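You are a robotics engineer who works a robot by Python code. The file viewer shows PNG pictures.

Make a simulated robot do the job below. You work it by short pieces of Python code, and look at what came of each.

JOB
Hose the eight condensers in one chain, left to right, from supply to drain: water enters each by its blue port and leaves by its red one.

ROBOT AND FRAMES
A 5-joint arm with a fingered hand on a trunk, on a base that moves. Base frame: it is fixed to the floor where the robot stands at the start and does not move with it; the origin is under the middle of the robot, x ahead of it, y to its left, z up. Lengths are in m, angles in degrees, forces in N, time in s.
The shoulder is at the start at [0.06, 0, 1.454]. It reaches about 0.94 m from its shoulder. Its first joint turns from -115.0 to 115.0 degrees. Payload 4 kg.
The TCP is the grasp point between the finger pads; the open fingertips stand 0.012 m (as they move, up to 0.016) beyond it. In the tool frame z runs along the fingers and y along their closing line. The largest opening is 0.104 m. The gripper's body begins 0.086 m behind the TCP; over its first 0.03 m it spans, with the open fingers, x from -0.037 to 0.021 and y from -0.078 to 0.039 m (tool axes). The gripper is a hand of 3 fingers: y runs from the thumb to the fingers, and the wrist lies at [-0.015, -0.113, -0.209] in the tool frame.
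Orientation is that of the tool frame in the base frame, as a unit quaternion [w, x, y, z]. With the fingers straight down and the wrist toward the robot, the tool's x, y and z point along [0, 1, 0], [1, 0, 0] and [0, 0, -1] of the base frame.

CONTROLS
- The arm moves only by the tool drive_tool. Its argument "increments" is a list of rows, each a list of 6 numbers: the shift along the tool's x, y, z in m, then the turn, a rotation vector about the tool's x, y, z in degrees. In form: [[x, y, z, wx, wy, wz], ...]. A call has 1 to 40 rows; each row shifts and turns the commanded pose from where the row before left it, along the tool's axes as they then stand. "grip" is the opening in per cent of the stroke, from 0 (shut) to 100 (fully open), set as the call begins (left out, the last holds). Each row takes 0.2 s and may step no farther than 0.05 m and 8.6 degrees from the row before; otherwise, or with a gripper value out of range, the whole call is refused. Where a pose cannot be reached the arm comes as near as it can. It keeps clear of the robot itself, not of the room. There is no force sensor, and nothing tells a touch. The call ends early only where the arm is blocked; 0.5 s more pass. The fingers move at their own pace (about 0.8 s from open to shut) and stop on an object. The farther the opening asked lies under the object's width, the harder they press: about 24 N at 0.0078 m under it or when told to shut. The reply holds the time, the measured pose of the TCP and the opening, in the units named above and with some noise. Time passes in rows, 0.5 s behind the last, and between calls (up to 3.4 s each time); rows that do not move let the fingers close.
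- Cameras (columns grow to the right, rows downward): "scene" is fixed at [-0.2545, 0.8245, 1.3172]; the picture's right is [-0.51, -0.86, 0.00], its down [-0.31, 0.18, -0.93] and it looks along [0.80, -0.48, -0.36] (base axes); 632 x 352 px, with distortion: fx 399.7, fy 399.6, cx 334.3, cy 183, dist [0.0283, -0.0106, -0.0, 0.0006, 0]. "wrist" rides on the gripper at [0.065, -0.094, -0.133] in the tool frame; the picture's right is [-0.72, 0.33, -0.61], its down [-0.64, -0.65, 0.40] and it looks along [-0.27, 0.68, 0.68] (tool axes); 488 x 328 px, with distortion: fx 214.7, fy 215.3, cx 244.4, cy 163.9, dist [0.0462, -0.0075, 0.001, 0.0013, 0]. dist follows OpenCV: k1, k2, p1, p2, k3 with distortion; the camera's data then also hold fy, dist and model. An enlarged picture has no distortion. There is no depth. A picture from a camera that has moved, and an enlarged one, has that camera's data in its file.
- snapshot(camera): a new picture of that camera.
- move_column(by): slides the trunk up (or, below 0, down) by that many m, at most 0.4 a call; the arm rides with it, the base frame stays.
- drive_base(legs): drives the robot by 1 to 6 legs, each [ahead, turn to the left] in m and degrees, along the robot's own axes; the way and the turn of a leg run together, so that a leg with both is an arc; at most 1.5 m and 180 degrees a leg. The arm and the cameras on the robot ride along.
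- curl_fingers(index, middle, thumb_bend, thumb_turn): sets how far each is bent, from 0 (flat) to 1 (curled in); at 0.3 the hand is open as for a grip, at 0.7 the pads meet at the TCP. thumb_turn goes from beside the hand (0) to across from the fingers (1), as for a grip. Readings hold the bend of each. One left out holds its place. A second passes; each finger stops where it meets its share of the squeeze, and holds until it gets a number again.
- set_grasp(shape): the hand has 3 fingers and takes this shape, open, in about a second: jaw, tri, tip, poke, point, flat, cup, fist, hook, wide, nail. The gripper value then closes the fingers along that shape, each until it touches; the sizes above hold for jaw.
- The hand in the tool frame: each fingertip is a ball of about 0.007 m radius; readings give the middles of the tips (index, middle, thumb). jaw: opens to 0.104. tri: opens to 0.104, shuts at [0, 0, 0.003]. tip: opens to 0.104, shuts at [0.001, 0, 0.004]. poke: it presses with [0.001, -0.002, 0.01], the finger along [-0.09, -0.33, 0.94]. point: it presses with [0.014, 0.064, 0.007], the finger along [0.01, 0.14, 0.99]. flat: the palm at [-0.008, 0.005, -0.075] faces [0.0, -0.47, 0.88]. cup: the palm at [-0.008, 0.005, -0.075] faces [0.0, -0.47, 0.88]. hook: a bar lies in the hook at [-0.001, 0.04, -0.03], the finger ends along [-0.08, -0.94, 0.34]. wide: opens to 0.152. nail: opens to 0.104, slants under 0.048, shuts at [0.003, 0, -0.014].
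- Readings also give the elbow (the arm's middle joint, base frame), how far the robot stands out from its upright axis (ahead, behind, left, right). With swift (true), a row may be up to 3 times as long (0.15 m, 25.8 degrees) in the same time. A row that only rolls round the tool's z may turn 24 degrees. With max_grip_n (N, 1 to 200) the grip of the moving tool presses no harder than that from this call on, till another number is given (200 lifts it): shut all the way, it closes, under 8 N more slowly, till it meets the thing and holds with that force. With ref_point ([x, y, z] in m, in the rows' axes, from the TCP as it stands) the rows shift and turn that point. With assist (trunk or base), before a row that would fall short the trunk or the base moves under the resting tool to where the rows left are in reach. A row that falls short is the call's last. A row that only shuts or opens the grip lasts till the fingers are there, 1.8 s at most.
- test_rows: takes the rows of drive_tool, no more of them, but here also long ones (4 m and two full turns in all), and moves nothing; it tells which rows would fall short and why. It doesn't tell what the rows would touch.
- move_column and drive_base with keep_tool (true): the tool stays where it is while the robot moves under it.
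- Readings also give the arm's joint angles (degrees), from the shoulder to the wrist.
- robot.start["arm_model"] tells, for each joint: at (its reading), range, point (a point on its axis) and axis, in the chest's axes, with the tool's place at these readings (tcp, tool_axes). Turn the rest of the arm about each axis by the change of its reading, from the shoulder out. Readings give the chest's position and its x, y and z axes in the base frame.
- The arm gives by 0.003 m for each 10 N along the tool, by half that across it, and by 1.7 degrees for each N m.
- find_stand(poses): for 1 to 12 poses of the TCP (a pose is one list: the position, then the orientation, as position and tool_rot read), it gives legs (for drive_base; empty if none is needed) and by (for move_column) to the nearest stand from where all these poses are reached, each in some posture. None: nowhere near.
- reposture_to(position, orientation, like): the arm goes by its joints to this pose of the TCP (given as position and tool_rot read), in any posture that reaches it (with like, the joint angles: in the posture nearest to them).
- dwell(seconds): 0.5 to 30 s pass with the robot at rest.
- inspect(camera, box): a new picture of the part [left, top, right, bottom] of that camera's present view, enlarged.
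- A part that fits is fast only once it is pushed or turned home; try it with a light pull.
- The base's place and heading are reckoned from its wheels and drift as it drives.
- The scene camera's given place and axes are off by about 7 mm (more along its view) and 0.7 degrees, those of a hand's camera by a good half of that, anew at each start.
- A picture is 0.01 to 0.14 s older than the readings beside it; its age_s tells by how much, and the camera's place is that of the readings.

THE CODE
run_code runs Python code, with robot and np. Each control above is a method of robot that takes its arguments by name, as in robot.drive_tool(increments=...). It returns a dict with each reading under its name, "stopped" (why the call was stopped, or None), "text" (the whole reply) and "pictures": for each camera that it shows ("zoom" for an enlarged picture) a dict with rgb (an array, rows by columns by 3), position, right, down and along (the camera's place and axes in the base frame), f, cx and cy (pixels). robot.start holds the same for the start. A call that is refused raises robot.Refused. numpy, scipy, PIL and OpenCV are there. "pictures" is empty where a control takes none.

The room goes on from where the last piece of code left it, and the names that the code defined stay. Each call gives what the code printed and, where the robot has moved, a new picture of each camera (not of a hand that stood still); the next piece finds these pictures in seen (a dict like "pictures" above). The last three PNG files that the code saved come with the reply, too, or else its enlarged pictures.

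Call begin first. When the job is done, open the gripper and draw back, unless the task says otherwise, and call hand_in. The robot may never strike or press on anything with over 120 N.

Request:
begin()

```text
The code runs in /workdir/runs/start0.
clock: 0.0
position: [0.2953, -0.1407, 1.0183]
tool_rot: [-0.001, 0.884, 0.468, 0.002]
finger_gap: 0.1035
shape: jaw
bend: [0.3, 0.3, 0.3, 0.97]
fingertips: [[0.0061, 0.0588, 0.0029], [-0.0109, 0.0587, 0.0037], [-0.0001, -0.0596, 0.0024]]
joint angles: [33.9, 68.7, 0.0, 145.5, 0.0, -71.2, 0.4]
elbow: [0.3337, -0.1846, 1.543]
trunk travel left (down, up): [-0.967, 0.023]
robot x, y, heading: [0.0036, -0.0008, 0.1]
stands out: [0.417, 0.286, 0.326, 0.326]
chest position: [0.0002, 0.0005, 1.4546]
chest axes: [[1.0, 0.0, 0.0], [0.0, 1.0, 0.0], [0.0, 0.0, 1.0]]
at 0 s; pictures: scene, wrist
```

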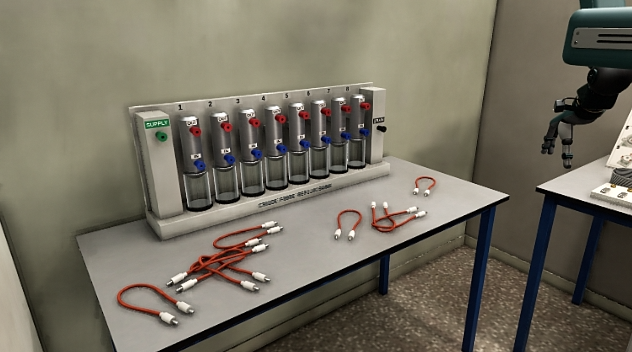

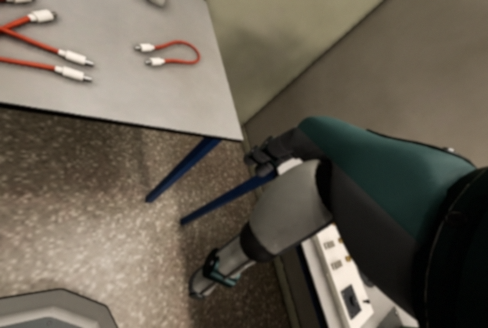

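```python
import json
print({k:v for k,v in robot.start.items() if k not in('pictures',)})
for k,p in robot.start['pictures'].items():
    print(k,{a:b for a,b in p.items() if a!='rgb'})
from PIL import Image
r=robot.inspect(camera='scene',box=[120,70,270,250]); Image.fromarray(r['pictures']['zoom']['rgb']).save('a.png')
print(r['text']); print({a:b for a,b in r['pictures']['zoom'].items() if a!='rgb'}, r['pictures']['zoom']['rgb'].shape)
r=robot.inspect(camera='scene',box=[260,70,410,210]); Image.fromarray(r['pictures']['zoom']['rgb']).save('b.png')
r=robot.inspect(camera='scene',box=[100,200,300,340]); Image.fromarray(r['pictures']['zoom']['rgb']).save('c.png')
```

```text
{'stopped': None, 'text': 'clock: 0.0\nposition: [0.2953, -0.1407, 1.0183]\ntool_rot: [-0.001, 0.884, 0.468, 0.002]\nfinger_gap: 0.1035\nshape: jaw\nbend: [0.3, 0.3, 0.3, 0.97]\nfingertips: [[0.0061, 0.0588, 0.0029], [-0.0109, 0.0587, 0.0037], [-0.0001, -0.0596, 0.0024]]\njoint angles: [33.9, 68.7, 0.0, 145.5, 0.0, -71.2, 0.4]\nelbow: [0.3337, -0.1846, 1.543]\ntrunk travel left (down, up): [-0.967, 0.023]\nrobot x, y, heading: [0.0036, -0.0008, 0.1]\nstands out: [0.417, 0.286, 0.326, 0.326]\nchest position: [0.0002, 0.0005, 1.4546]\nchest axes: [[1.0, 0.0, 0.0], [0.0, 1.0, 0.0], [0.0, 0.0, 1.0]]', 'clock': 0.0, 'position': [0.2953, -0.1407, 1.0183], 'tool_rot': [-0.001, 0.884, 0.468, 0.002], 'finger_gap': 0.1035, 'shape': 'jaw', 'bend': [0.3, 0.3, 0.3, 0.97], 'fingertips': [[0.0061, 0.0588, 0.0029], [-0.0109, 0.0587, 0.0037], [-0.0001, -0.0596, 0.0024]], 'joint angles': [33.9, 68.7, 0.0, 145.5, 0.0, -71.2, 0.4], 'elbow': [0.3337, -0.1846, 1.543], 'trunk travel left (down, up)': [-0.967, 0.023], 'robot x, y, heading': [0.0036, -0.0008, 0.1], 'stands out': [0.417, 0.286, 0.326, 0.326], 'chest position':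 [0.0002, 0.0005, 1.4546], 'chest axes': [[1.0, 0.0, 0.0], [0.0, 1.0, 0.0], [0.0, 0.0, 1.0]], 'arm_model': {'at': [33.93, 68.7, 0.0, 145.55, 0.0, -71.24, 0.37], 'range': [[-112.0, 112.0], [-18.0, 155.0], [0.0, 0.0], [2.0, 147.0], [0.0, 0.0], [-115.0, 115.0], [-172.0, 172.0]], 'point': [[0.06, 0.0, -0.0999], [0.06, 0.0, 0.0001], [0.1387, -0.053, 0.037], [0.3336, -0.1841, 0.0885], [0.3062, -0.1657, -0.0263], [0.1936, -0.0899, -0.2257], [0.2286, -0.1134, -0.2816]], 'axis': [[0.0, 0.0, -1.0], [0.5582, 0.8297, 0.0], [0.0, 0.0, 0.0], [0.5582, 0.8297, 0.0], [0.0, 0.0, 0.0], [0.5582, 0.8297, 0.0], [0.4993, -0.3359, -0.7987]], 'slides': [False, False, False, False, False, False, False], 'tcp': [0.2964, -0.1406, -0.4348], 'tool_axes': [[0.5625, 0.8268, 0.0039], [0.8268, -0.5625, -0.0001], [0.0022, 0.0033, -1.0]]}}
scene {'position': array([-0.2545,  0.8245,  1.3172]), 'right': array([-0.5108, -0.8597,  0.    ]), 'down': array([-0.3105,  0.1845, -0.9325]), 'along': array([ 0.8017, -0.4763, -0.3611]), 'f': 399.7, 'cx': 334.3, 'cy': 183.0, 'fy': 399.6, 'dist': array([ 0.0283, -0.0106, -0.    ,  0.0006,  0.    ]), 'model': 'radial', 'age_s': 0.098}
wrist {'position': array([ 0.2554, -0.0349,  1.1522]), 'right': array([-0.1357, -0.7799,  0.611 ]), 'down': array([-0.8994, -0.1615, -0.406 ]), 'along': array([ 0.4153, -0.6047, -0.6797]), 'f': 214.7, 'cx': 244.4, 'cy': 163.9, 'fy': 215.3, 'dist': array([ 0.0462, -0.0075,  0.001 ,  0.0013,  0.    ]), 'model': 'radial', 'age_s': 0.038}
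1.95 times; it has an f, cx and cy of its own
{'position': array([-0.2545,  0.8245,  1.3172]), 'right': array([-0.5108, -0.8597,  0.    ]), 'down': array([-0.3105,  0.1845, -0.9325]), 'along': array([ 0.8017, -0.4763, -0.3611]), 'f': 781.0, 'cx': 586.7, 'cy': 220.2, 'age_s': 0.098} (351, 632, 3)
at 0 s; pictures: a.png, b.png, c.png
```

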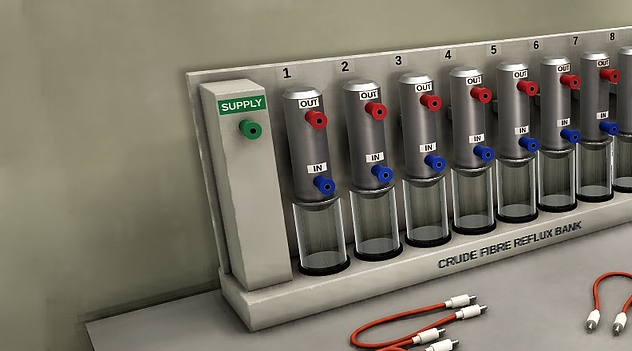

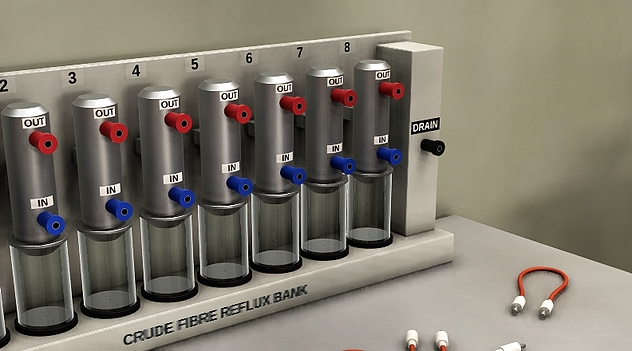

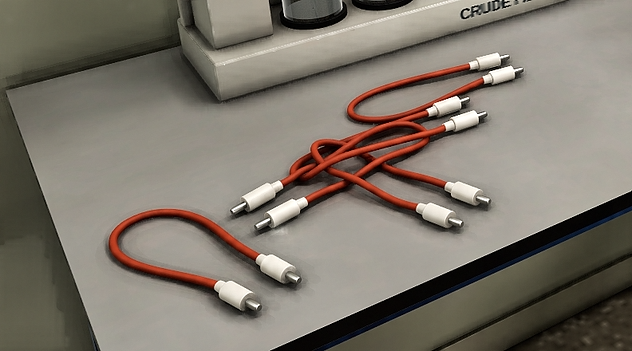

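```python
def zoom(cam,box,name):
    r=robot.inspect(camera=cam,box=box); p=r['pictures']['zoom']; Image.fromarray(p['rgb']).save(name); return p
z1=zoom('scene',[320,165,450,250],'a.png')
z2=zoom('scene',[160,210,290,300],'b.png')
z3=zoom('wrist',[0,0,240,140],'c.png')
```

```text
at 0 s; pictures: a.png, b.png, c.png
```

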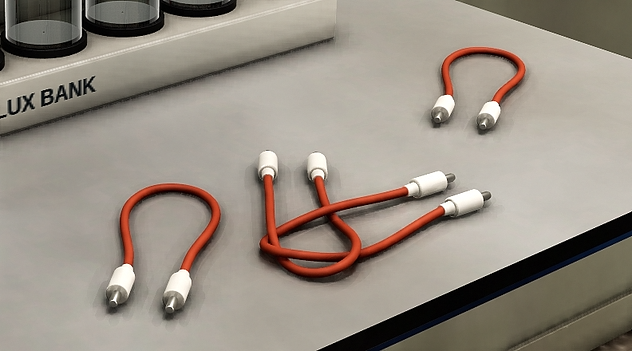

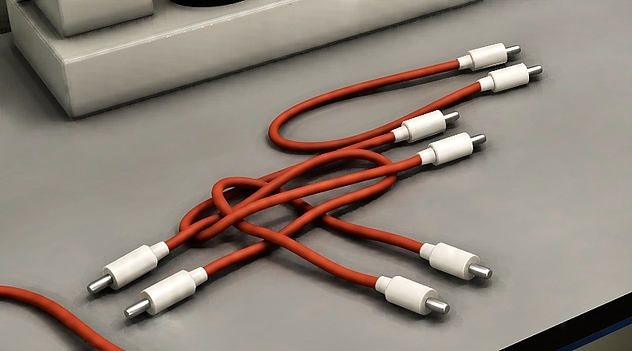

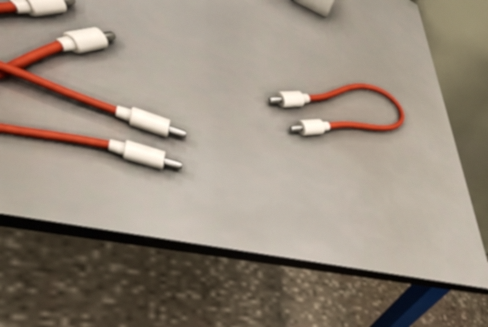

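```python
import cv2, time
from scipy.spatial.transform import Rotation as Rot
from scipy.optimize import least_squares
np.set_printoptions(precision=4,suppress=True,linewidth=150)
def camR(p): return np.array([p['right'],p['down'],p['along']],float).T
def Kd(p):
    return np.array([[p['f'],0,p['cx']],[0,p.get('fy',p['f']),p['cy']],[0,0,1.]]), np.array(p.get('dist',np.zeros(5)),float)
def ray(p,uv):
    K,d=Kd(p); n=cv2.undistortPoints(np.array([[uv]],float),K,d)[0,0]
    v=camR(p)@np.array([n[0],n[1],1]); return np.array(p['position'],float),v/np.linalg.norm(v)
def proj(p,X):
    K,d=Kd(p); X=np.atleast_2d(X).astype(float); Xc=(X-p['position'])@camR(p)
    return cv2.projectPoints(Xc,np.zeros(3),np.zeros(3),K,d)[0][:,0]
def tri(obs):
    A=np.zeros((3,3));b=np.zeros(3);rs=[ray(p,uv) for p,uv in obs]
    for o,v in rs:
        M=np.eye(3)-np.outer(v,v);A+=M;b+=M@o
    X=np.linalg.solve(A,b); return X,[float(np.linalg.norm(np.cross(X-o,v))) for o,v in rs]
def onz(p,uv,z):
    o,v=ray(p,uv); return o+v*(z-o[2])/v[2]
def onx(p,uv,x):
    o,v=ray(p,uv); return o+v*(x-o[0])/v[0]
for a,b in [((436,122),(270,101)),((482,129),(292,129)),((452,177),(185,135)),((489,195),(181,166))]:
    print(tri([(z1,a),(z3,b)]))
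S0=robot.start['pictures']['scene'];W0=robot.start['pictures']['wrist']
print(tri([(S0,(510,195)),(W0,(243,140))]))
```

```text
(array([ 0.7425, -0.1013,  0.7582]), [0.0008159394415051898, 0.0008159394415051698])
(array([ 0.7125, -0.1263,  0.7579]), [0.001767766738129222, 0.0017677667381294925])
(array([ 0.6461, -0.0335,  0.7595]), [0.0008527463527746256, 0.0008527463527747155])
(array([ 0.6063, -0.0355,  0.7599]), [0.0016451484237524747, 0.001645148423752792])
(array([ 0.5705, -0.3957,  0.7569]), [0.003974246841375529, 0.003974246841375746])
at 0 s; pictures: none, as the robot has not moved
```

```python
for n,uv in dict(FR=(510,195),BR=(390,155),BL=(77,236),Lf=(117,351),Fl=(243,351),rackFL=(163,240),rackFR=(390,173)).items():
    print(n,onz(S0,uv,0.75))
zA=zoom('scene',[135,100,245,200],'a.png')
zB=zoom('scene',[225,90,335,190],'b.png')
zC=zoom('scene',[300,80,410,180],'c.png')
for n,uv in dict(a=(100,285),b=(140,308),c=(440,306),d=(483,272),e=(478,138),f=(452,116),g=(535,70),h=(514,50)).items(): print(n,onz(z2,uv,0.759))
```

```text
FR [ 0.5755 -0.41    0.75  ]
BR [ 1.188 -0.343  0.75 ]
BL [1.0201 0.9376 0.75  ]
Lf [0.4629 0.8725 0.75  ]
Fl [0.3407 0.6706 0.75  ]
rackFL [0.8668 0.7287 0.75  ]
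rackFR [ 0.9853 -0.1841  0.75  ]
a [0.6229 0.752  0.759 ]
b [0.5869 0.7359 0.759 ]
c [0.4986 0.5835 0.759 ]
d [0.5177 0.5488 0.759 ]
e [0.671  0.4908 0.759 ]
f [0.7102 0.4952 0.759 ]
g [0.7456 0.4144 0.759 ]
h [0.7852 0.4149 0.759 ]
at 0 s; pictures: a.png, b.png, c.png
```

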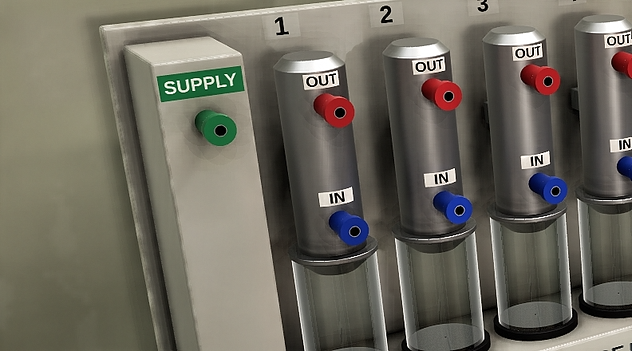

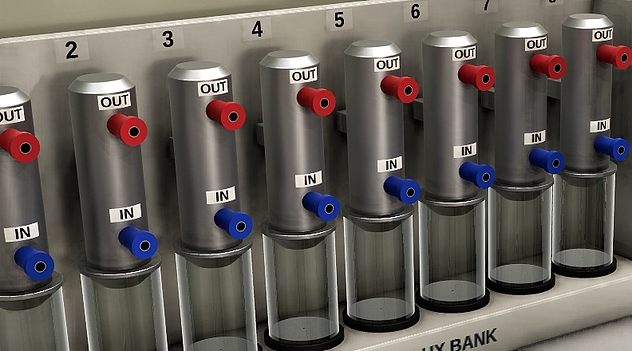

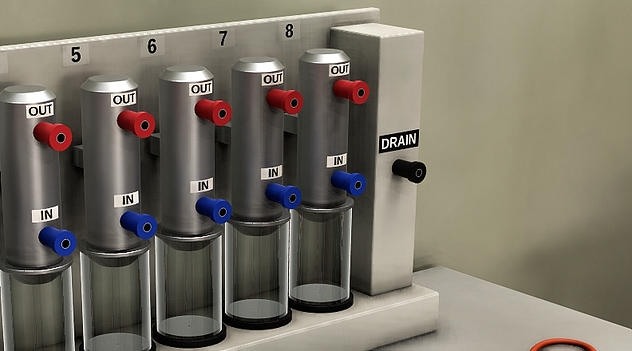

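```python
AM=robot.start['arm_model']
JI=[0,1,3,5,6]
Q0=np.array(AM['at'])[JI]; PT=np.array(AM['point'])[JI]; AX=np.array(AM['axis'])[JI]; AX/=np.linalg.norm(AX,axis=1)[:,None]
RNG=np.array(AM['range'])[JI]
R0=np.array(AM['tool_axes']).T; u,_,vt=np.linalg.svd(R0); R0=u@vt; P0=np.array(AM['tcp'])
def q2R(q): return Rot.from_quat([q[1],q[2],q[3],q[0]]).as_matrix()
def R2q(R):
    q=Rot.from_matrix(R).as_quat(); return [float(q[3]),float(q[0]),float(q[1]),float(q[2])]
def rv(v): return Rot.from_rotvec(np.radians(v)).as_matrix()
def lg(R): return np.degrees(Rot.from_matrix(R).as_rotvec())
def unit(v): v=np.array(v,float); return v/np.linalg.norm(v)
def fk_c(q,allp=False):
    R=np.eye(3);t=np.zeros(3);pts=[]
    for i in range(5):
        pts.append(R@PT[i]+t)
        Ri=rv(AX[i]*(q[i]-Q0[i])); t=t+R@(PT[i]-Ri@PT[i]); R=R@Ri
    if allp: return R@P0+t,R@R0,pts
    return R@P0+t,R@R0
ST={}
LOG=[]
def upd(r):
    ST.update(p=np.array(r['position']),R=q2R(r['tool_rot']),q=np.array(r['joint angles'])[JI],cp=np.array(r['chest position']),cR=np.array(r['chest axes']).T,gap=r['finger_gap'],base=np.array(r['robot x, y, heading']),r=r)
    LOG.append({k:ST[k] for k in('p','R','q','cp','cR','base')})
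    if r.get('stopped'): print('STOPPED:',r['stopped'])
    return r
upd(robot.start)
def fk(q,ch=None):
    cp,cR=ch or (ST['cp'],ST['cR']); p,R=fk_c(q); return cp+cR@p,cR@R
print(fk(ST['q']),ST['p'],ST['R'])
A_T=R0.T@AX[4]; print('roll axis in tool',A_T, R0.T@(PT[4]-P0), R0.T@(PT[3]-P0))
def ik_ppr(p,pitch,roll,ch=None,q0=None):
    "TCP position, pitch (down +) of roll axis, roll joint"
    cp,cR=ch or (ST['cp'],ST['cR']); pc=cR.T@(np.array(p)-cp)
    s0=Q0[1]+Q0[2]+Q0[3]-np.degrees(np.arcsin(-AX[4][2]))
    def mk(x): return np.array([x[0],x[1],x[2],s0+pitch-x[1]-x[2],roll])
    az=-np.degrees(np.arctan2(pc[1],pc[0]-0.06))
    s=least_squares(lambda x:fk_c(mk(x))[0]-pc,[az,60,90] if q0 is None else q0[:3],xtol=1e-10,gtol=1e-12)
    return mk(s.x),np.linalg.norm(s.fun)
def rows_from(poses,p=None,R=None):
    p=ST['p'] if p is None else p; R=ST['R'] if R is None else R; rows=[]
    for pp,RR in poses:
        rows.append([float(x) for x in np.r_[R.T@(pp-p),lg(R.T@RR)]]); p,R=pp,RR
    return rows
q,e=ik_ppr([0.5,0.15,1.15],35,0); print(q,e,fk(q))
qs=[ST['q']+(q-ST['q'])*t for t in np.linspace(0,1,16)[1:]]
rows=rows_from([fk(x) for x in qs],*fk(ST['q'])); print(np.array(rows))
print(robot.test_rows(increments=rows)['text'])
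```

```text
(array([ 0.2969, -0.1401,  1.0197]), array([[ 0.5624,  0.8269,  0.0025],
       [ 0.8269, -0.5624,  0.0035],
       [ 0.0042,  0.0001, -1.    ]])) [ 0.2953 -0.1407  1.0183] [[ 0.5622  0.827   0.0026]
 [ 0.827  -0.5622  0.0036]
 [ 0.0045  0.0001 -1.    ]]
roll axis in tool [-0.      0.6018  0.7986] [-0.015  -0.0714 -0.1533] [-0.0151 -0.1135 -0.2092]
[-16.9161  44.7179 137.0665 -56.7787   0.    ] 2.830524433501838e-16 (array([0.5 , 0.15, 1.15]), array([[-0.2909,  0.9099,  0.2956],
       [ 0.9567,  0.2767,  0.09  ],
       [ 0.0001,  0.309 , -0.9511]]))
[[ 0.0171  0.0122 -0.0054 -1.1851  0.0263 -3.4138]
 [ 0.0179  0.0122 -0.0056 -1.1857  0.0967 -3.412 ]
 [ 0.0187  0.0123 -0.0058 -1.1864  0.1672 -3.4087]
 [ 0.0195  0.0123 -0.006  -1.1871  0.2375 -3.4039]
 [ 0.0203  0.0123 -0.0063 -1.1879  0.3078 -3.3976]
 [ 0.021   0.0123 -0.0065 -1.1888  0.3779 -3.3898]
 [ 0.0218  0.0123 -0.0067 -1.1896  0.4478 -3.3806]
 [ 0.0226  0.0123 -0.0069 -1.1906  0.5175 -3.3699]
 [ 0.0233  0.0123 -0.0072 -1.1916  0.587  -3.3578]
 [ 0.024   0.0123 -0.0074 -1.1926  0.6562 -3.3441]
 [ 0.0247  0.0123 -0.0076 -1.1937  0.7252 -3.329 ]
 [ 0.0254  0.0123 -0.0079 -1.1948  0.7938 -3.3125]
 [ 0.0261  0.0123 -0.0081 -1.196   0.862  -3.2945]
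 [ 0.0268  0.0123 -0.0084 -1.1972  0.9299 -3.2751]
 [ 0.0274  0.0123 -0.0086 -1.1984  0.9974 -3.2543]]
every row is in reach
fingertips at the last pose, as now bent (base frame): [[0.551, 0.172, 1.165], [0.558, 0.156, 1.164], [0.446, 0.133, 1.13]]
at 0 s; pictures: scene, wrist
```

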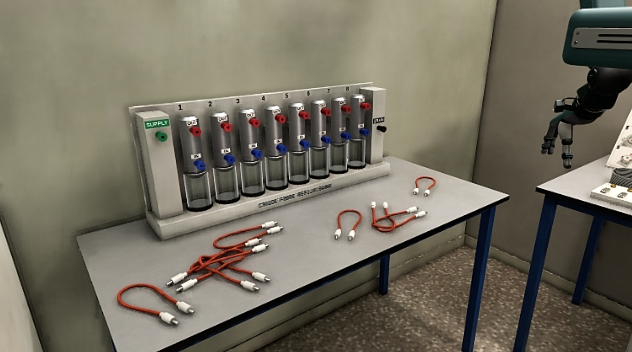

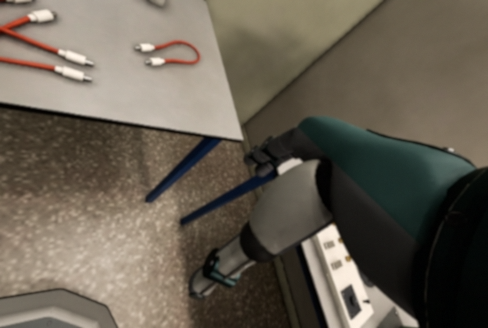

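```python
r=upd(robot.drive_tool(increments=rows)); print(r['text']); print(fk(ST['q']), r['pictures'].keys())
```

```text
clock: 3.5
position: [0.4995, 0.1496, 1.1495]
tool_rot: [0.093, 0.587, 0.794, 0.125]
finger_gap: 0.1035
shape: jaw
bend: [0.3, 0.3, 0.3, 0.97]
fingertips: [[0.0061, 0.0588, 0.0029], [-0.0109, 0.0587, 0.0037], [-0.0001, -0.0596, 0.0024]]
joint angles: [-17.0, 44.9, 0.0, 137.0, 0.0, -56.8, -0.1]
elbow: [0.3144, 0.0807, 1.6682]
joints allow a turn about the tool's z of: [0.0, 0.0]
trunk travel left (down, up): [-0.967, 0.023]
robot x, y, heading: [0.0036, -0.0008, 0.1]
stands out: [0.571, 0.286, 0.326, 0.326]
chest position: [0.0002, 0.0008, 1.4545]
chest axes: [[1.0, 0.0, 0.0], [0.0, 1.0, -0.0002], [0.0, 0.0002, 1.0]]
(array([0.4995, 0.1507, 1.1487]), array([[-0.2933,  0.9096,  0.2943],
       [ 0.956 ,  0.2795,  0.0887],
       [-0.0016,  0.3074, -0.9516]])) dict_keys([])
at 4 s; pictures: scene, wrist
```

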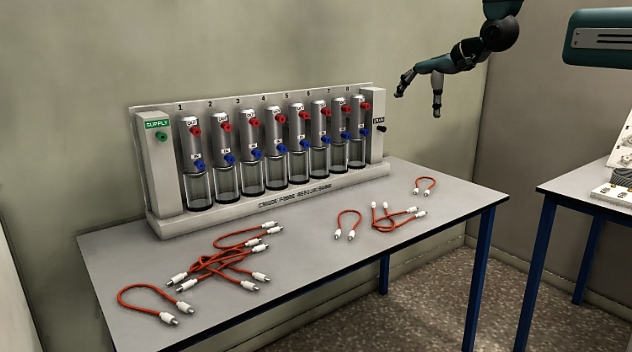

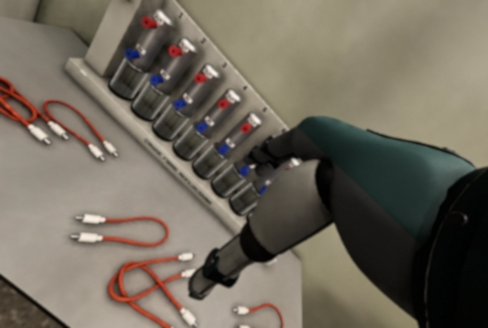

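```python
def snap(cam,name=None):
    r=robot.snapshot(camera=cam); p=r['pictures'][cam]
    if name: Image.fromarray(p['rgb']).save(name)
    return p,r
p,r=snap('wrist'); print(r.keys()); print({a:b for a,b in p.items() if a!='rgb'})
w1=zoom('wrist',[110,0,230,100],'a.png')
w2=zoom('wrist',[170,80,290,180],'b.png')
w3=zoom('wrist',[60,190,200,290],'c.png')
print({a:b for a,b in w1.items() if a!='rgb'})
```

```text
dict_keys(['stopped', 'text', 'taken', 'pictures'])
{'position': array([0.3555, 0.1748, 1.2466]), 'right': array([ 0.3263, -0.6505,  0.6859]), 'down': array([-0.2853, -0.7596, -0.5845]), 'along': array([ 0.9012, -0.005 , -0.4334]), 'f': 214.7, 'cx': 244.4, 'cy': 163.9, 'fy': 215.3, 'dist': array([ 0.0462, -0.0075,  0.001 ,  0.0013,  0.    ]), 'model': 'radial', 'age_s': 0.021}
{'position': array([0.3555, 0.1748, 1.2466]), 'right': array([ 0.3263, -0.6505,  0.6859]), 'down': array([-0.2853, -0.7596, -0.5845]), 'along': array([ 0.9012, -0.005 , -0.4334]), 'f': 722.0, 'cx': 490.1, 'cy': 538.3, 'age_s': 0.021}
at 4 s; pictures: a.png, b.png, c.png
```

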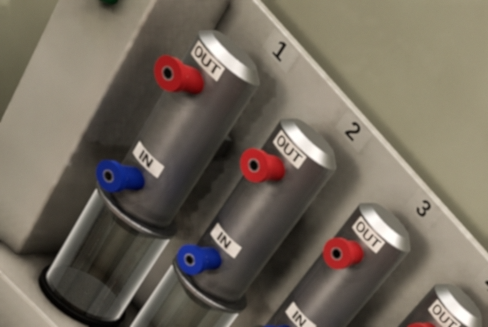

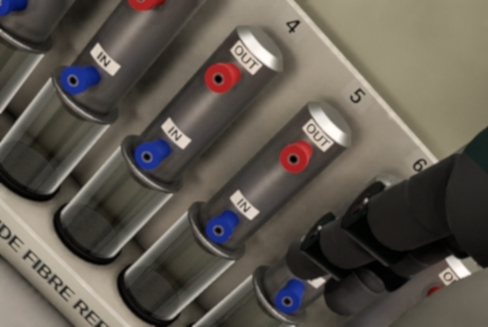

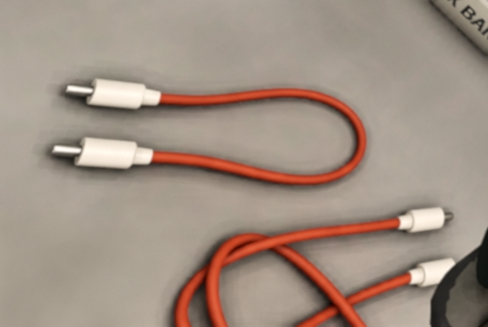

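```python
sc={'S':(zA,(220,131)),'R1':(zA,(339.5,113)),'B1':(zA,(355,231.5)),'R2':(zA,(448.5,96)),'B2':(zA,(459,210.5)),'R3':(zA,(547,81)),'B3':(zA,(554,191)),
'R4':(zB,(323.5,102.5)),'B4':(zB,(329,208.5)),'R5':(zB,(407,90)),'B5':(zB,(409,192)),'R6':(zC,(145,125)),'B6':(zC,(147,227)),'R7':(zC,(222,114)),'B7':(zC,(222,212)),'R8':(zC,(360,93)),'B8':(zC,(357,185)),'D':(zC,(419,172.5))}
wr={'R1':(w1,(168,73)),'B1':(w1,(108,176)),'R2':(w1,(255,165)),'B2':(w1,(190,260)),'R3':(w1,(337,253)),'R4':(w2,(217.5,78)),'B4':(w2,(146.5,156)),'R5':(w2,(292.5,159)),'B5':(w2,(218,230)),'B3':(w2,(73,80))}
for k in wr: print(k,tri([sc[k],wr[k]]))
for uv in [(67,90),(88,92),(142,96),(160,98),(53,151),(77,152),(135,156),(153,157)]: print(onz(w3,uv,0.759))
```

```text
R1 (array([0.8685, 0.5978, 1.0487]), [0.00011785115906779905, 0.00011785115906766641])
B1 (array([0.8672, 0.5978, 0.9511]), [0.0001711350956826952, 0.0001711350956829936])
R2 (array([0.8789, 0.5078, 1.0496]), [0.00012911067301073217, 0.00012911067301078877])
B2 (array([0.8789, 0.5085, 0.9512]), [0.00046851182921628517, 0.0004685118292161914])
R3 (array([0.8886, 0.4192, 1.0501]), [0.00020045030888723257, 0.0002004503088871314])
R4 (array([0.8961, 0.3308, 1.0509]), [7.4084067519740495e-06, 7.408406751844148e-06])
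B4 (array([0.8964, 0.3308, 0.9536]), [0.0011530949208498563, 0.0011530949208497978])
R5 (array([0.9052, 0.2428, 1.0513]), [3.5017583209063115e-05, 3.501758320878282e-05])
B5 (array([0.9075, 0.2429, 0.9539]), [0.0010772320195219494, 0.0010772320195223176])
B3 (array([0.8892, 0.4199, 0.9519]), [0.0005621547285195613, 0.0005621547285196102])
[0.6124 0.3118 0.759 ]
[0.6208 0.3045 0.759 ]
[0.6441 0.2855 0.759 ]
[0.6521 0.2783 0.759 ]
[0.5856 0.2825 0.759 ]
[0.5946 0.2748 0.759 ]
[0.6172 0.2542 0.759 ]
[0.6248 0.2474 0.759 ]
at 4 s; pictures: none, as the robot has not moved
```

```python
def drive(rows,**kw):
    out=None
    for i in range(0,len(rows),40):
        out=upd(robot.drive_tool(increments=rows[i:i+40],**kw))
        if out.get('stopped'): break
    return out
def nsteps(qa,qb,dl,da):
    ps=[fk(qa+(qb-qa)*t) for t in np.linspace(0,1,11)]
    L=max(np.linalg.norm(b[0]-a[0]) for a,b in zip(ps,ps[1:]))*10; A=max(np.linalg.norm(lg(a[1].T@b[1])) for a,b in zip(ps,ps[1:]))*10
    return max(1,int(np.ceil(max(L/dl,A/da))))
def pr_of(q): return q[1]+q[2]+q[3]-(Q0[1]+Q0[2]+Q0[3]-np.degrees(np.arcsin(-AX[4][2]))), q[4]
def inrange(q,m=0): return bool(np.all(q>=RNG[:,0]+m) and np.all(q<=RNG[:,1]-m))
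def path_ppr(p,pitch,roll,dl=0.03,da=6,qa=None):
    qa=ST['q'] if qa is None else qa; pa,_=fk(qa); pia,ra=pr_of(qa); p=np.array(p,float)
    qb,e=ik_ppr(p,pitch,roll); assert e<1e-4,('unreachable',e)
    n=max(1,int(np.ceil(max(np.linalg.norm(p-pa)/dl,(abs(pitch-pia)+abs(roll-ra)+abs(qb[0]-qa[0]))/da))))
    qs=[];q=qa
    for t in np.linspace(0,1,n+1)[1:]:
        q,e=ik_ppr(pa+(p-pa)*t,pia+(pitch-pia)*t,ra+(roll-ra)*t,q0=q); assert e<1e-4 and inrange(q),('range',q,e); qs.append(q)
    return qs
def go(p,pitch,roll,dl=0.03,da=6,**kw):
    qs=path_ppr(p,pitch,roll,dl,da)
    r=drive(rows_from([fk(x) for x in qs],*fk(ST['q'])),**kw)
    return r
t=time.time()
r=go([0.72,0.3,1.06],35,0,grip=17); print(r['text']); print(fk(ST['q']),time.time()-t)
t=time.time();p,_=snap('wrist');print(time.time()-t)
print(proj(p,[[0.8886,0.4192,1.05],[0.8886,0.4192,0.95]]))
def zoom_at(cam,p,X,w,name=None):
    uv=proj(p,X)[0]; H,W=p['rgb'].shape[:2]; h=w*H/W
    x0=min(max(uv[0]-w/2,0),W-w); y0=min(max(uv[1]-h/2,0),H-h)
    r=robot.inspect(camera=cam,box=[float(x0),float(y0),float(x0+w),float(y0+h)]); z=r['pictures']['zoom']
    if name: Image.fromarray(z['rgb']).save(name)
    return z
t=time.time()
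za=zoom_at('wrist',p,[0.8886,0.4192,1.05],82,'a.png');zb=zoom_at('wrist',p,[0.8961,0.3308,0.95],82,'b.png');print(time.time()-t)
zoom('scene',[280,0,480,160],'c.png');
```

```text
clock: 6.0
position: [0.7182, 0.2981, 1.0612]
tool_rot: [0.084, 0.546, 0.823, 0.131]
finger_gap: 0.0176
shape: jaw
bend: [0.64, 0.63, 0.63, 1.0]
fingertips: [[0.0059, 0.0149, 0.0044], [-0.0111, 0.0162, 0.0037], [0.0012, -0.0166, 0.0021]]
joint angles: [-23.1, 74.0, 0.0, 75.3, 0.0, -24.3, 0.4]
elbow: [0.3714, 0.13, 1.5103]
joints allow a turn about the tool's z of: [0.0, 0.0]
trunk travel left (down, up): [-0.967, 0.023]
robot x, y, heading: [0.0036, -0.0008, 0.1]
stands out: [0.767, 0.286, 0.326, 0.326]
chest position: [0.0004, 0.0008, 1.4546]
chest axes: [[1.0, 0.0, -0.0002], [0.0, 1.0, -0.0002], [0.0002, 0.0002, 1.0]]
(array([0.7188, 0.2982, 1.0624]), array([[-0.3886,  0.877 ,  0.2825],
       [ 0.9214,  0.368 ,  0.125 ],
       [ 0.0057,  0.3089, -0.9511]])) 1.6525194644927979
1.1524713039398193
[[232.1825 107.0829]
 [195.4567 146.6358]]
1.6854972839355469
at 6 s; pictures: scene, wrist, a.png, b.png, c.png
```

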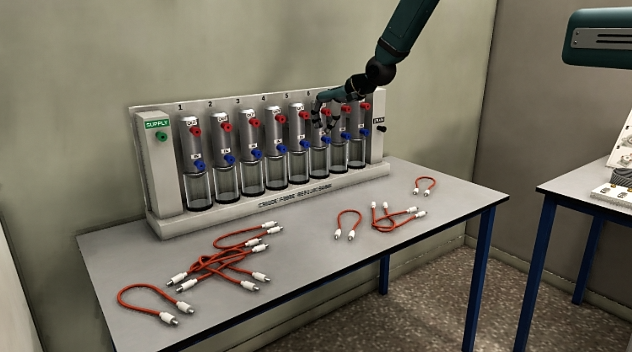

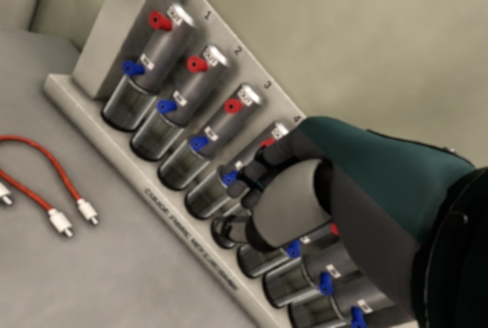

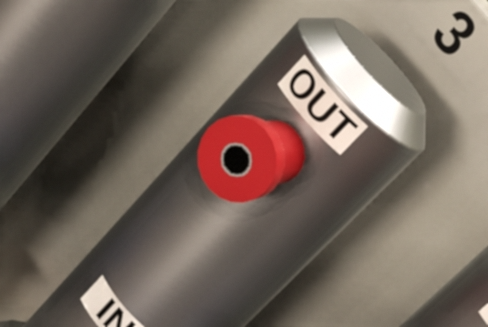

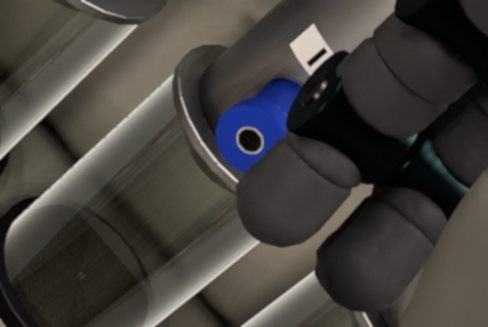

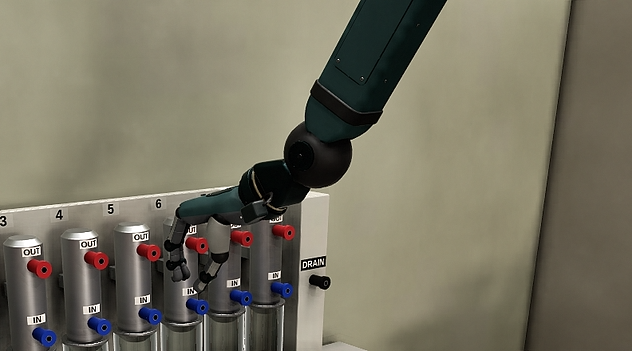

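```python
from scipy import ndimage as ndi
def Rz(a): return rv([0,0,a])
RK={'o':np.array([0.8685,0.5978,0.]),'yaw':6.0}
PORT={}
for i in range(8):
    PORT[f'R{i+1}']=np.array([0,-0.09*i,1.05]);PORT[f'B{i+1}']=np.array([0,-0.09*i,0.951])
def r2b(X): return RK['o']+np.array(X)@Rz(RK['yaw']).T
def b2r(X): return (np.array(X)-RK['o'])@Rz(RK['yaw'])
def onface(p,uv,x=0):
    o,v=ray(p,uv); o=b2r(o); v=Rz(RK['yaw']).T@v; return o+v*(x-o[0])/v[0]
print(onface(*sc['S']),onface(*sc['D']),onface(*sc['R8']),onface(*sc['R1']))
PORT['S']=onface(*sc['S']);PORT['D']=onface(*sc['D'])
def rectify(z,C,ey,ez,half,res):
    g=np.arange(-half,half+res/2,res); Y,Z=np.meshgrid(g,g)
    P=C+Y[...,None]*ey+Z[...,None]*ez
    uv=proj(z,P.reshape(-1,3)).reshape(len(g),len(g),2).astype(np.float32)
    return cv2.remap(z['rgb'],uv[...,0],uv[...,1],cv2.INTER_CUBIC,borderMode=cv2.BORDER_CONSTANT,borderValue=(128,128,128)),g
def find_port(z,name,search=0.012,C=None):
    C=r2b(PORT[name]) if C is None else C; ey=Rz(RK['yaw'])@np.array([0,-1.,0]); ez=np.array([0,0,-1.]); res=0.0002
    im,g=rectify(z,C,ey,ez,search+0.009,res); im=im.astype(np.float32)
    k=np.arange(-45,46)*res; rr=np.hypot(*np.meshgrid(k,k))
    col={'R':(170,35,35),'B':(25,45,160),'S':(20,120,60),'D':(15,15,15)}[name[0]]
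    T=np.zeros((91,91,3),np.float32); T[:]=col; T[rr<0.0046]=(130,130,130); T[rr<0.0038]=(8,8,8)
    dist=np.linalg.norm(C-z['position']); T=cv2.GaussianBlur(T,(0,0),max(1,0.9*dist/z['f']/res))
    m=cv2.matchTemplate(im,T,cv2.TM_CCOEFF_NORMED); j,i=np.unravel_index(m.argmax(),m.shape)
    if not(0<i<m.shape[1]-1 and 0<j<m.shape[0]-1): return None,0
    di=0.5*(m[j,i-1]-m[j,i+1])/(m[j,i-1]-2*m[j,i]+m[j,i+1]); dj=0.5*(m[j-1,i]-m[j+1,i])/(m[j-1,i]-2*m[j,i]+m[j+1,i])
    X=C+(g[0]+(i+di+45)*res)*ey+(g[0]+(j+dj+45)*res)*ez
    return proj(z,X)[0],float(m.max())
for k,(z,uv) in sc.items(): print(k,uv,find_port(z,k,C=r2b(onface(z,uv))))
print(find_port(za,'R3'),find_port(zb,'B4'))
print({a:b for a,b in za.items() if a!='rgb'}, ST['R'].T@(za['position']-ST['p']), ST['R'].T@camR(za))
```

```text
[0.     0.0904 1.0484] [ 0.     -0.712   0.9552] [ 0.     -0.6228  1.0516] [0.     0.0001 1.0488]
S (220, 131) (array([220.0669, 130.2464]), 0.8409444093704224)
R1 (339.5, 113) (array([339.4752, 112.2758]), 0.8903984427452087)
B1 (355, 231.5) (array([354.3084, 231.0889]), 0.7996889352798462)
R2 (448.5, 96) (array([448.2123,  95.9488]), 0.8811447024345398)
B2 (459, 210.5) (array([459.1321, 210.0751]), 0.8065927028656006)
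R3 (547, 81) (array([547.5609,  80.979 ]), 0.889741063117981)
B3 (554, 191) (array([555.0984, 190.7502]), 0.8158872127532959)
R4 (323.5, 102.5) (array([323.8791, 102.5837]), 0.8761425614356995)
B4 (329, 208.5) (array([328.7093, 208.3421]), 0.7952889204025269)
R5 (407, 90) (array([407.7234,  90.0013]), 0.8710158467292786)
B5 (409, 192) (array([410.136 , 191.9172]), 0.8055814504623413)
R6 (145, 125) (array([144.3376, 124.9151]), 0.8826743364334106)
B6 (147, 227) (array([146.7243, 226.9517]), 0.8167299032211304)
R7 (222, 114) (array([221.9565, 113.2636]), 0.8799552917480469)
B7 (222, 212) (array([222.2112, 211.7983]), 0.7877205014228821)
R8 (360, 93) (array([360.5761,  92.4067]), 0.8954020142555237)
B8 (357, 185) (array([357.5623, 184.6534]), 0.8070538640022278)
D (419, 172.5) (array([418.1936, 172.4255]), 0.6648021340370178)
(array([235.8941, 159.3628]), 0.9301811456680298) (array([249.2969, 139.8385]), 0.6984306573867798)
{'position': array([0.5727, 0.3071, 1.159 ]), 'right': array([ 0.393 , -0.6184,  0.6805]), 'down': array([-0.2096, -0.7809, -0.5885]), 'along': array([ 0.8953,  0.0887, -0.4365]), 'f': 1279.9, 'cx': 316.5, 'cy': 499.9, 'age_s': 0.035} [ 0.0654 -0.0942 -0.1329] [[-0.7194 -0.6404 -0.2691]
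 [ 0.3256 -0.6531  0.6837]
 [-0.6136  0.4042  0.6783]]
at 6 s; pictures: none, as the robot has not moved
```

```python
HM=np.zeros((328,488),np.uint8); cv2.fillPoly(HM,[np.array([(205,225),(215,175),(255,140),(300,112),(400,125),(488,160),(488,328),(375,328),(345,235),(270,260),(215,255)])],1)
def survey(names=None,w=160,thr=0.8,p=None,fix=lambda z:z,search=0.012,maxz=6):
    if p is None: p,_=snap('wrist')
    p=fix(p); todo=[]
    for k in (names or PORT):
        X=r2b(PORT[k]); Xc=(X-p['position'])@camR(p)
        if Xc[2]<0.05 or abs(Xc[0]/Xc[2])>1.3 or abs(Xc[1]/Xc[2])>0.9: continue
        v=unit(X-p['position'])@Rz(RK['yaw'])
        if v[0]<0.4: continue
        u,v=proj(p,X)[0]
        if 12<u<476 and 12<v<316 and not HM[int(v),int(u)]: todo.append((k,u,v))
    out=[];nz=0
    while todo and nz<maxz:
        h=w*328/488; best=None
        for _,u0,_ in todo:
            for _,_,v0 in todo:
                x0=min(max(u0-14,0),488-w);y0=min(max(v0-14,0),328-h)
                ins=[t for t in todo if x0+10<t[1]<x0+w-10 and y0+10<t[2]<y0+h-10]
                if best is None or len(ins)>len(best[0]): best=(ins,x0,y0)
        ins,x0,y0=best
        if not ins: break
        z=robot.inspect(camera='wrist',box=[float(x0),float(y0),float(x0+w),float(y0+h)])['pictures']['zoom']; nz+=1
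        for t in ins:
            todo.remove(t); uv,s=find_port(fix(z),t[0],search)
            if uv is not None and s>(thr if t[0]!='D' else 0.6): out.append((t[0],{a:b for a,b in z.items() if a!='rgb'},uv,s))
    return out
CAL=[];MOUNT=[]
def calview():
    upd(robot.dwell(seconds=0.6)); p,_=snap('wrist'); o=survey(p=p)
    MOUNT.append((ST['R'].T@(p['position']-ST['p']),ST['R'].T@camR(p)))
    CAL.append(dict(obs=o,st=dict(LOG[-1]))); print(ST['p'],ST['q'],[(k,round(s,2)) for k,_,_,s in o])
calview()
for P,pi,ro in [([0.72,0.40,1.08],25,-45),([0.72,0.35,1.12],25,-100),([0.74,0.15,1.10],35,-60),([0.76,-0.05,1.05],35,-10),([0.76,0.05,1.05],20,50),([0.72,0.25,1.08],25,100),([0.74,0.2,1.0],55,45)]:
    go(P,pi,ro); calview()
```

```text
[0.7178 0.2979 1.0617] [-23.1  73.9  75.5 -24.5   0.4] [('B1', 0.86), ('R2', 0.92), ('B2', 0.85), ('R3', 0.91), ('B3', 0.84), ('R1', 0.93)]
[0.7213 0.4011 1.0777] [-32.3  79.6  65.2 -29.9 -45.3] [('R1', 0.92), ('B1', 0.85), ('S', 0.83), ('B3', 0.85), ('R4', 0.88), ('B4', 0.85), ('B2', 0.86)]
[0.7195 0.3493 1.1181] [ -30.7   72.5   79.2  -36.6 -100. ] [('B2', 0.81), ('R3', 0.89), ('B3', 0.83), ('B4', 0.82), ('R4', 0.91), ('R5', 0.88)]
[0.7407 0.148  1.0998] [-14.1  65.9  87.  -28.  -60.2] [('R4', 0.91), ('B4', 0.83), ('R7', 0.87), ('B5', 0.81)]
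[ 0.7576 -0.0491  1.0488] [  4.7  73.5  79.9 -28.5  -9.8] [('B6', 0.8), ('R7', 0.85), ('R8', 0.83)]
[0.7601 0.0479 1.049 ] [ -1.   81.3  81.1 -52.   50.1] [('R6', 0.88), ('R7', 0.84), ('R5', 0.89)]
[0.7207 0.2515 1.077 ] [-18.2  78.6  83.5 -46.8  99.8] [('R1', 0.92), ('B1', 0.84), ('R2', 0.9), ('R3', 0.9), ('R4', 0.89)]
[0.7388 0.1987 1.0015] [-13.5  81.9  61.9   0.8  45. ] []
at 31 s; pictures: scene, wrist, 070_zoom.png, 071_zoom.png, 072_zoom.png
```

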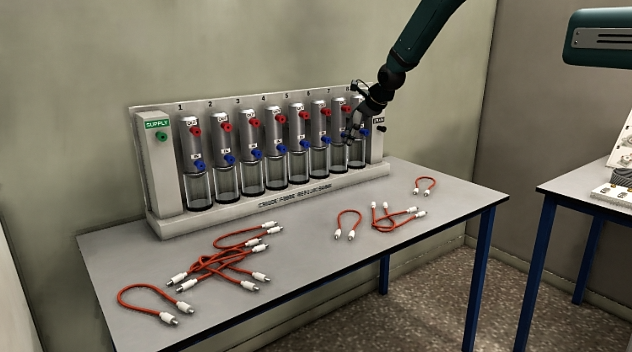

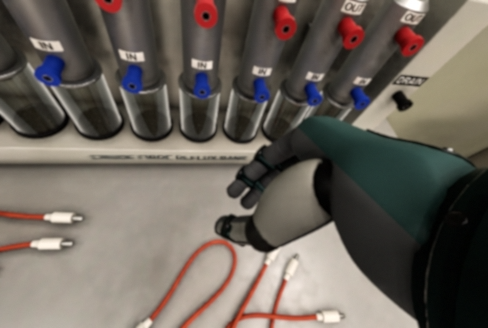

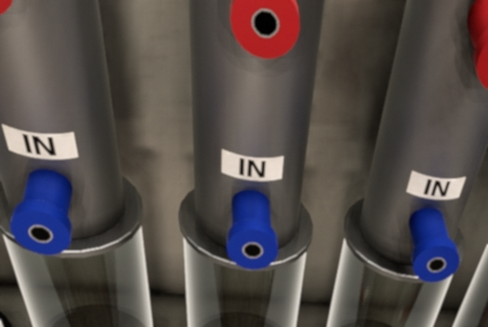

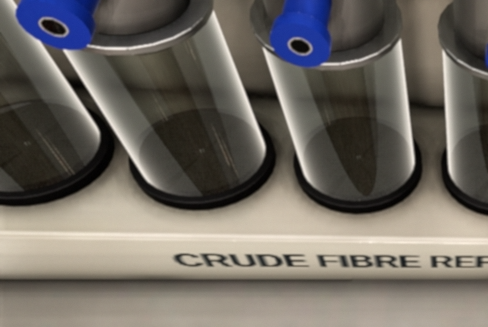

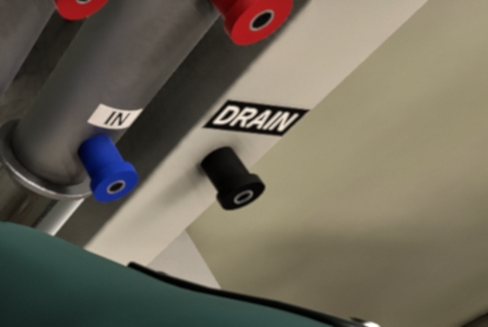

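```python
def calview():
    upd(robot.dwell(seconds=0.6)); p,_=snap('wrist'); o=survey(p=p,thr=0.68)
    MOUNT.append((ST['R'].T@(p['position']-ST['p']),ST['R'].T@camR(p)))
    CAL.append(dict(obs=o,st=dict(LOG[-1]))); print(ST['p'],ST['q'],[(k,round(s,2)) for k,_,_,s in o])
calview()
for P,pi,ro in [([0.80,0.0,0.98],35,60),([0.79,0.2,0.97],20,40),([0.76,0.40,0.98],25,30),([0.72,0.3,1.12],30,150),([0.55,0.2,1.05],25,45),([0.72,0.1,1.05],15,-30)]:
    go(P,pi,ro); calview()
MP=np.mean([m[0] for m in MOUNT],0); MR=Rot.from_matrix([m[1] for m in MOUNT]).mean().as_matrix()
print(MP,np.std([m[0] for m in MOUNT],0),np.std([lg(MR.T@m[1]) for m in MOUNT],0))
SOBS=[(k,z,find_port(z,k,C=r2b(onface(z,uv)))[0]) for k,(z,uv) in sc.items()]
def camfix(z,d):
    R=camR(z); o=dict(z); o['position']=np.array(z['position'])+R@d[:3]; R2=R@rv(d[3:]); o['right'],o['down'],o['along']=R2.T; return o
def ports_of(x):
    P={}
    for i in range(8):
        P[f'R{i+1}']=np.array([0,-x[0]*i,x[1]]);P[f'B{i+1}']=np.array([0,-x[0]*i,x[2]])
    P['S']=np.array([x[3],x[4],x[1]]);P['D']=np.array([x[3],-7*x[0]-x[4],x[2]]); return P
def ba(x,det=False):
    dW=x[:6];dS=x[6:12];o=np.array([x[12],x[13],0]);Rk=Rz(x[14]);P=ports_of(x[15:20]);res=[];vi=x[20:].reshape(-1,6);info=[]
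    for c,dv in zip(CAL,vi):
        for k,z,uv,s in c['obs']:
            zz=camfix(z,dW+dv); X=o+Rk@P[k]; e=(proj(zz,X)[0]-uv); res+=list(e/0.4); info.append((k,e))
    for k,z,uv in SOBS:
        e=(proj(camfix(z,dS),o+Rk@P[k])[0]-uv); res+=list(e/0.4); info.append(('s'+k,e))
    res+=list(dW/np.array([.004]*3+[.4]*3))+list(dS/np.array([.007,.007,.012,.7,.7,.7]))+list((vi/np.array([.0004]*3+[.05]*3)).ravel())
    return info if det else np.array(res)
x0=np.r_[np.zeros(12),0.8685,0.5978,6,0.09,1.05,0.951,0,0.09,np.zeros(6*len(CAL))]
s=least_squares(ba,x0,x_scale='jac',loss='soft_l1'); x=s.x; sd=np.sqrt(np.diag(np.linalg.inv(s.jac.T@s.jac)))
print(x[:20]);print(sd[:20]);print(x[20:].reshape(-1,6)); print([(k,e.round(1)) for k,e in ba(x,True) if np.abs(e).max()>0.7], np.std([e for k,e in ba(x,True)]))
```

```text
[0.7388 0.1987 1.0015] [-13.5  81.9  61.9   0.8  45.1] [('B3', 0.72)]
[ 0.8004 -0.0002  0.9807] [  3.   91.7  58.  -24.6  59.9] []
[0.7916 0.1967 0.9688] [-12.5 101.5  47.3 -38.5  40. ] [('B4', 0.84), ('R5', 0.78), ('B5', 0.82), ('B3', 0.84), ('R4', 0.89)]
[0.7576 0.4026 0.9817] [-27.7 111.3  17.8 -14.4  30.2] [('R1', 0.93), ('B1', 0.86), ('R2', 0.92), ('B2', 0.86), ('R3', 0.87), ('S', 0.88)]
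[0.721  0.2986 1.1191] [-23.9  72.7  85.6 -38.3 149.6] []
[0.5498 0.2011 1.0503] [-18.4  72.8 115.6 -73.3  45.3] [('R2', 0.93), ('B2', 0.86), ('R3', 0.93), ('B3', 0.86), ('R4', 0.93), ('B4', 0.85), ('R5', 0.92), ('B5', 0.86), ('R6', 0.89), ('R1', 0.93), ('B1', 0.86)]
[0.7208 0.0987 1.0507] [ -8.8  78.2  89.7 -63.1 -29.9] [('R4', 0.92), ('B4', 0.87), ('B5', 0.86), ('R6', 0.86), ('B6', 0.83), ('B7', 0.81)]
[ 0.065  -0.0943 -0.1329] [0.0007 0.0007 0.0009] [0.0669 0.074  0.0674]
[ 0.0016 -0.0011 -0.0053  0.2528  0.4017  0.0164 -0.0022 -0.0008 -0.0106  0.0227 -0.4252 -0.2266  0.8824  0.6099  7.633   0.0922  1.0493  0.9491
  0.0003  0.0922]
[0.0005 0.0004 0.0008 0.0571 0.0589 0.0311 0.0033 0.0041 0.0022 0.1641 0.1359 0.1247 0.0009 0.0008 0.0541 0.0001 0.0005 0.0006 0.0004 0.0003]
[[-0.0014 -0.0001 -0.0001  0.0135 -0.0703 -0.0043]
 [ 0.0004 -0.0003 -0.0006  0.042   0.0155 -0.0246]
 [ 0.0001  0.     -0.0003 -0.0075 -0.0002 -0.0066]
 [-0.0001  0.0003  0.0011 -0.0354 -0.0048  0.0027]
 [-0.0002  0.0001  0.0001 -0.0095 -0.0133 -0.0017]
 [-0.0001 -0.0002 -0.0001  0.012  -0.0114  0.0191]
 [-0.0002 -0.      0.0004  0.0217 -0.0003  0.0531]
 [ 0.      0.      0.      0.      0.     -0.    ]
 [-0.0003 -0.0001 -0.0003  0.0127 -0.0417 -0.0015]
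 [ 0.      0.     -0.      0.     -0.     -0.    ]
 [ 0.     -0.0001 -0.      0.0173  0.0128 -0.0201]
 [ 0.0011  0.0003  0.0003 -0.0313  0.0797 -0.0039]
 [-0.      0.     -0.      0.     -0.      0.    ]
 [ 0.0006  0.0004 -0.     -0.0655  0.0734 -0.0216]
 [-0.     -0.0002 -0.      0.0099 -0.0045  0.0242]]
[('sR6', array([ 77.2, -11.4])), ('sB6', array([ 75.3, -14.9])), ('sR7', array([ 71.4, -10.5])), ('sB7', array([ 69.8, -13.8]))] 11.623529143225458
at 55 s; pictures: scene, wrist, 115_zoom.png, 116_zoom.png, 117_zoom.png
```

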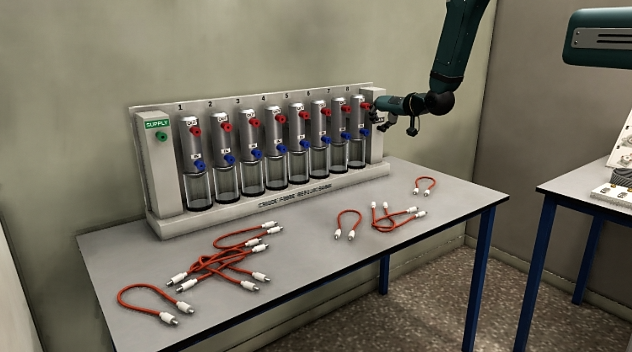

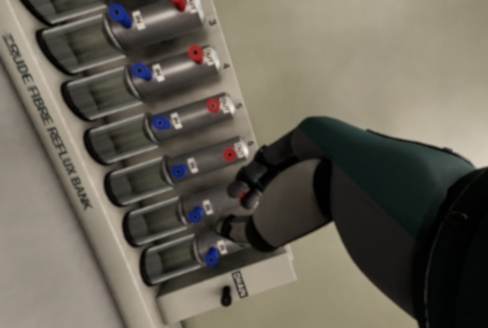

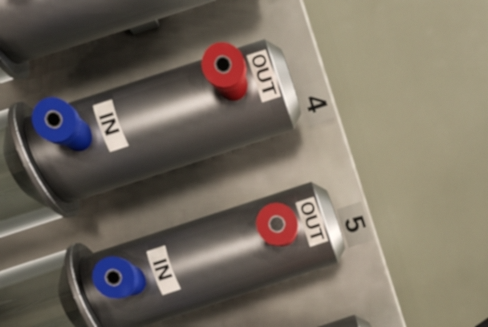

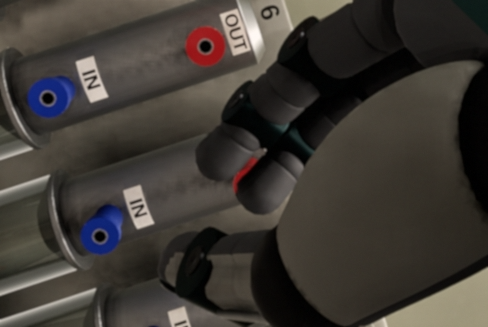

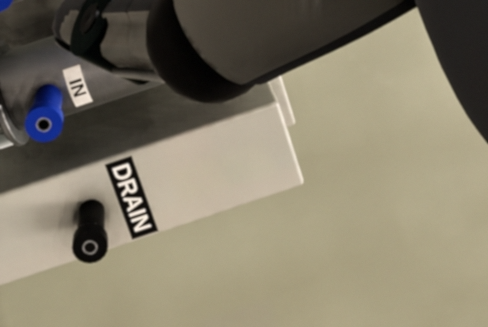

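```python
ren={'R6':'R5','B6':'B5','R7':'R6','B7':'B6'}
SOBS=[(ren.get(k,k),z,uv) for k,z,uv in SOBS]
def ba(x,det=False):
    dW=x[:6];dS=x[6:12];o=np.array([x[12],x[13],0]);Rk=Rz(x[14]);P=ports_of(x[15:20]);res=[];vi=x[20:].reshape(-1,6);info=[]
    for c,dv in zip(CAL,vi):
        for k,z,uv,s in c['obs']:
            zz=camfix(z,dW+dv); X=o+Rk@P[k]; e=(proj(zz,X)[0]-uv); res+=list(e/0.25); info.append((k,e))
    for k,z,uv in SOBS:
        e=(proj(camfix(z,dS),o+Rk@P[k])[0]-uv); res+=list(e/0.25); info.append(('s'+k,e))
    res+=list(dW/np.array([.004]*3+[.4]*3))+list(dS/np.array([.007,.007,.012,.7,.7,.7]))+list((vi/np.array([.0005]*3+[.05]*3)).ravel())
    return info if det else np.array(res)
s=least_squares(ba,x,x_scale='jac'); x=s.x; sd=np.sqrt(np.diag(np.linalg.inv(s.jac.T@s.jac)))
print(x[:20]);print(sd[:20]);print(x[20:].reshape(-1,6).std(0)); print([(k,e.round(1)) for k,e in ba(x,True) if np.abs(e).max()>0.5], np.std([e for k,e in ba(x,True)]))
XCAL=x.copy(); DW=x[:6].copy(); DS=x[6:12].copy(); RK0={'o':np.array([x[12],x[13],0]),'yaw':x[14]}; RK=dict(RK0); PORT=ports_of(x[15:20])
# compare measured pose with FK
for l in LOG[::2]:
    pf,Rf=fk(l['q'],(l['cp'],l['cR'])); print(l['q'],(l['p']-pf)*1000,lg(l['R']@Rf.T))
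```

```text
[ 0.0016 -0.0013 -0.0051  0.2369  0.3893  0.0115 -0.0031 -0.0038 -0.0102 -0.1049 -0.4013 -0.289   0.8827  0.6102  7.6462  0.0922  1.0492  0.949
  0.0002  0.0921]
[0.0004 0.0003 0.0007 0.0394 0.0395 0.0229 0.0019 0.0022 0.0016 0.0893 0.0775 0.0677 0.0009 0.0007 0.0395 0.0001 0.0005 0.0006 0.0002 0.0002]
[0.0005 0.0003 0.0004 0.0208 0.0339 0.0228]
[] 0.0839677526102621
[ 33.9  68.7 145.5 -71.2   0.4] [-1.6471 -0.5622 -1.3775] [ 0.0105 -0.0071  0.0173]
[-23.1  74.   75.3 -24.3   0.4] [-0.6078 -0.1243 -1.2266] [-0.0792  0.0585  0.0528]
[-32.3  79.6  65.3 -29.9 -45.4] [-0.4783 -0.9851 -0.9711] [ 0.0115 -0.0777  0.0228]
[ -30.7   72.4   79.3  -36.5 -100.1] [-0.7937 -0.0017 -0.8137] [-0.1491  0.0588  0.0484]
[-14.2  65.8  87.3 -28.1 -60.2] [ 0.7831 -0.2514 -0.6724] [ 0.0089 -0.0344 -0.1124]
[  4.6  73.6  79.8 -28.5  -9.7] [-1.0545 -1.9116 -0.3533] [ 0.0728 -0.0051 -0.0722]
[ -1.   81.3  81.1 -52.   50.2] [-0.1659 -1.7916 -0.6777] [-0.0084 -0.0508 -0.0423]
[-18.2  78.6  83.4 -46.9  99.9] [-1.1899 -0.5286 -1.0774] [-0.1083 -0.0214  0.0574]
[-13.4  81.8  62.    0.7  45. ] [-0.1351 -0.5043 -0.6702] [0.0592 0.1214 0.1067]
[-13.5  81.9  61.9   0.8  45.1] [ 0.6797 -1.2923  0.3354] [ 0.0204 -0.0009  0.0882]
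[  3.   91.7  58.  -24.6  59.9] [-0.0455 -0.0993  0.0371] [-0.0031  0.0141 -0.0499]
[-12.5 101.5  47.3 -38.5  40. ] [ 1.1308 -0.7953  0.3895] [ 0.1273 -0.0646  0.0267]
[-27.7 111.3  17.8 -14.4  30.2] [-1.7115  0.1697 -0.9119] [0.0225 0.1798 0.0925]
[-23.9  72.7  85.6 -38.3 149.6] [ 0.9279  0.2712 -0.195 ] [-0.0446 -0.1058 -0.0514]
[-18.4  72.8 115.6 -73.3  45.3] [ 0.1878  0.0945 -0.0417] [-0.0166 -0.0727 -0.0029]
[ -8.8  78.2  89.7 -63.1 -29.9] [-0.783   0.2154 -0.9262] [-0.0041  0.0564  0.1627]
at 55 s; pictures: none, as the robot has not moved
```

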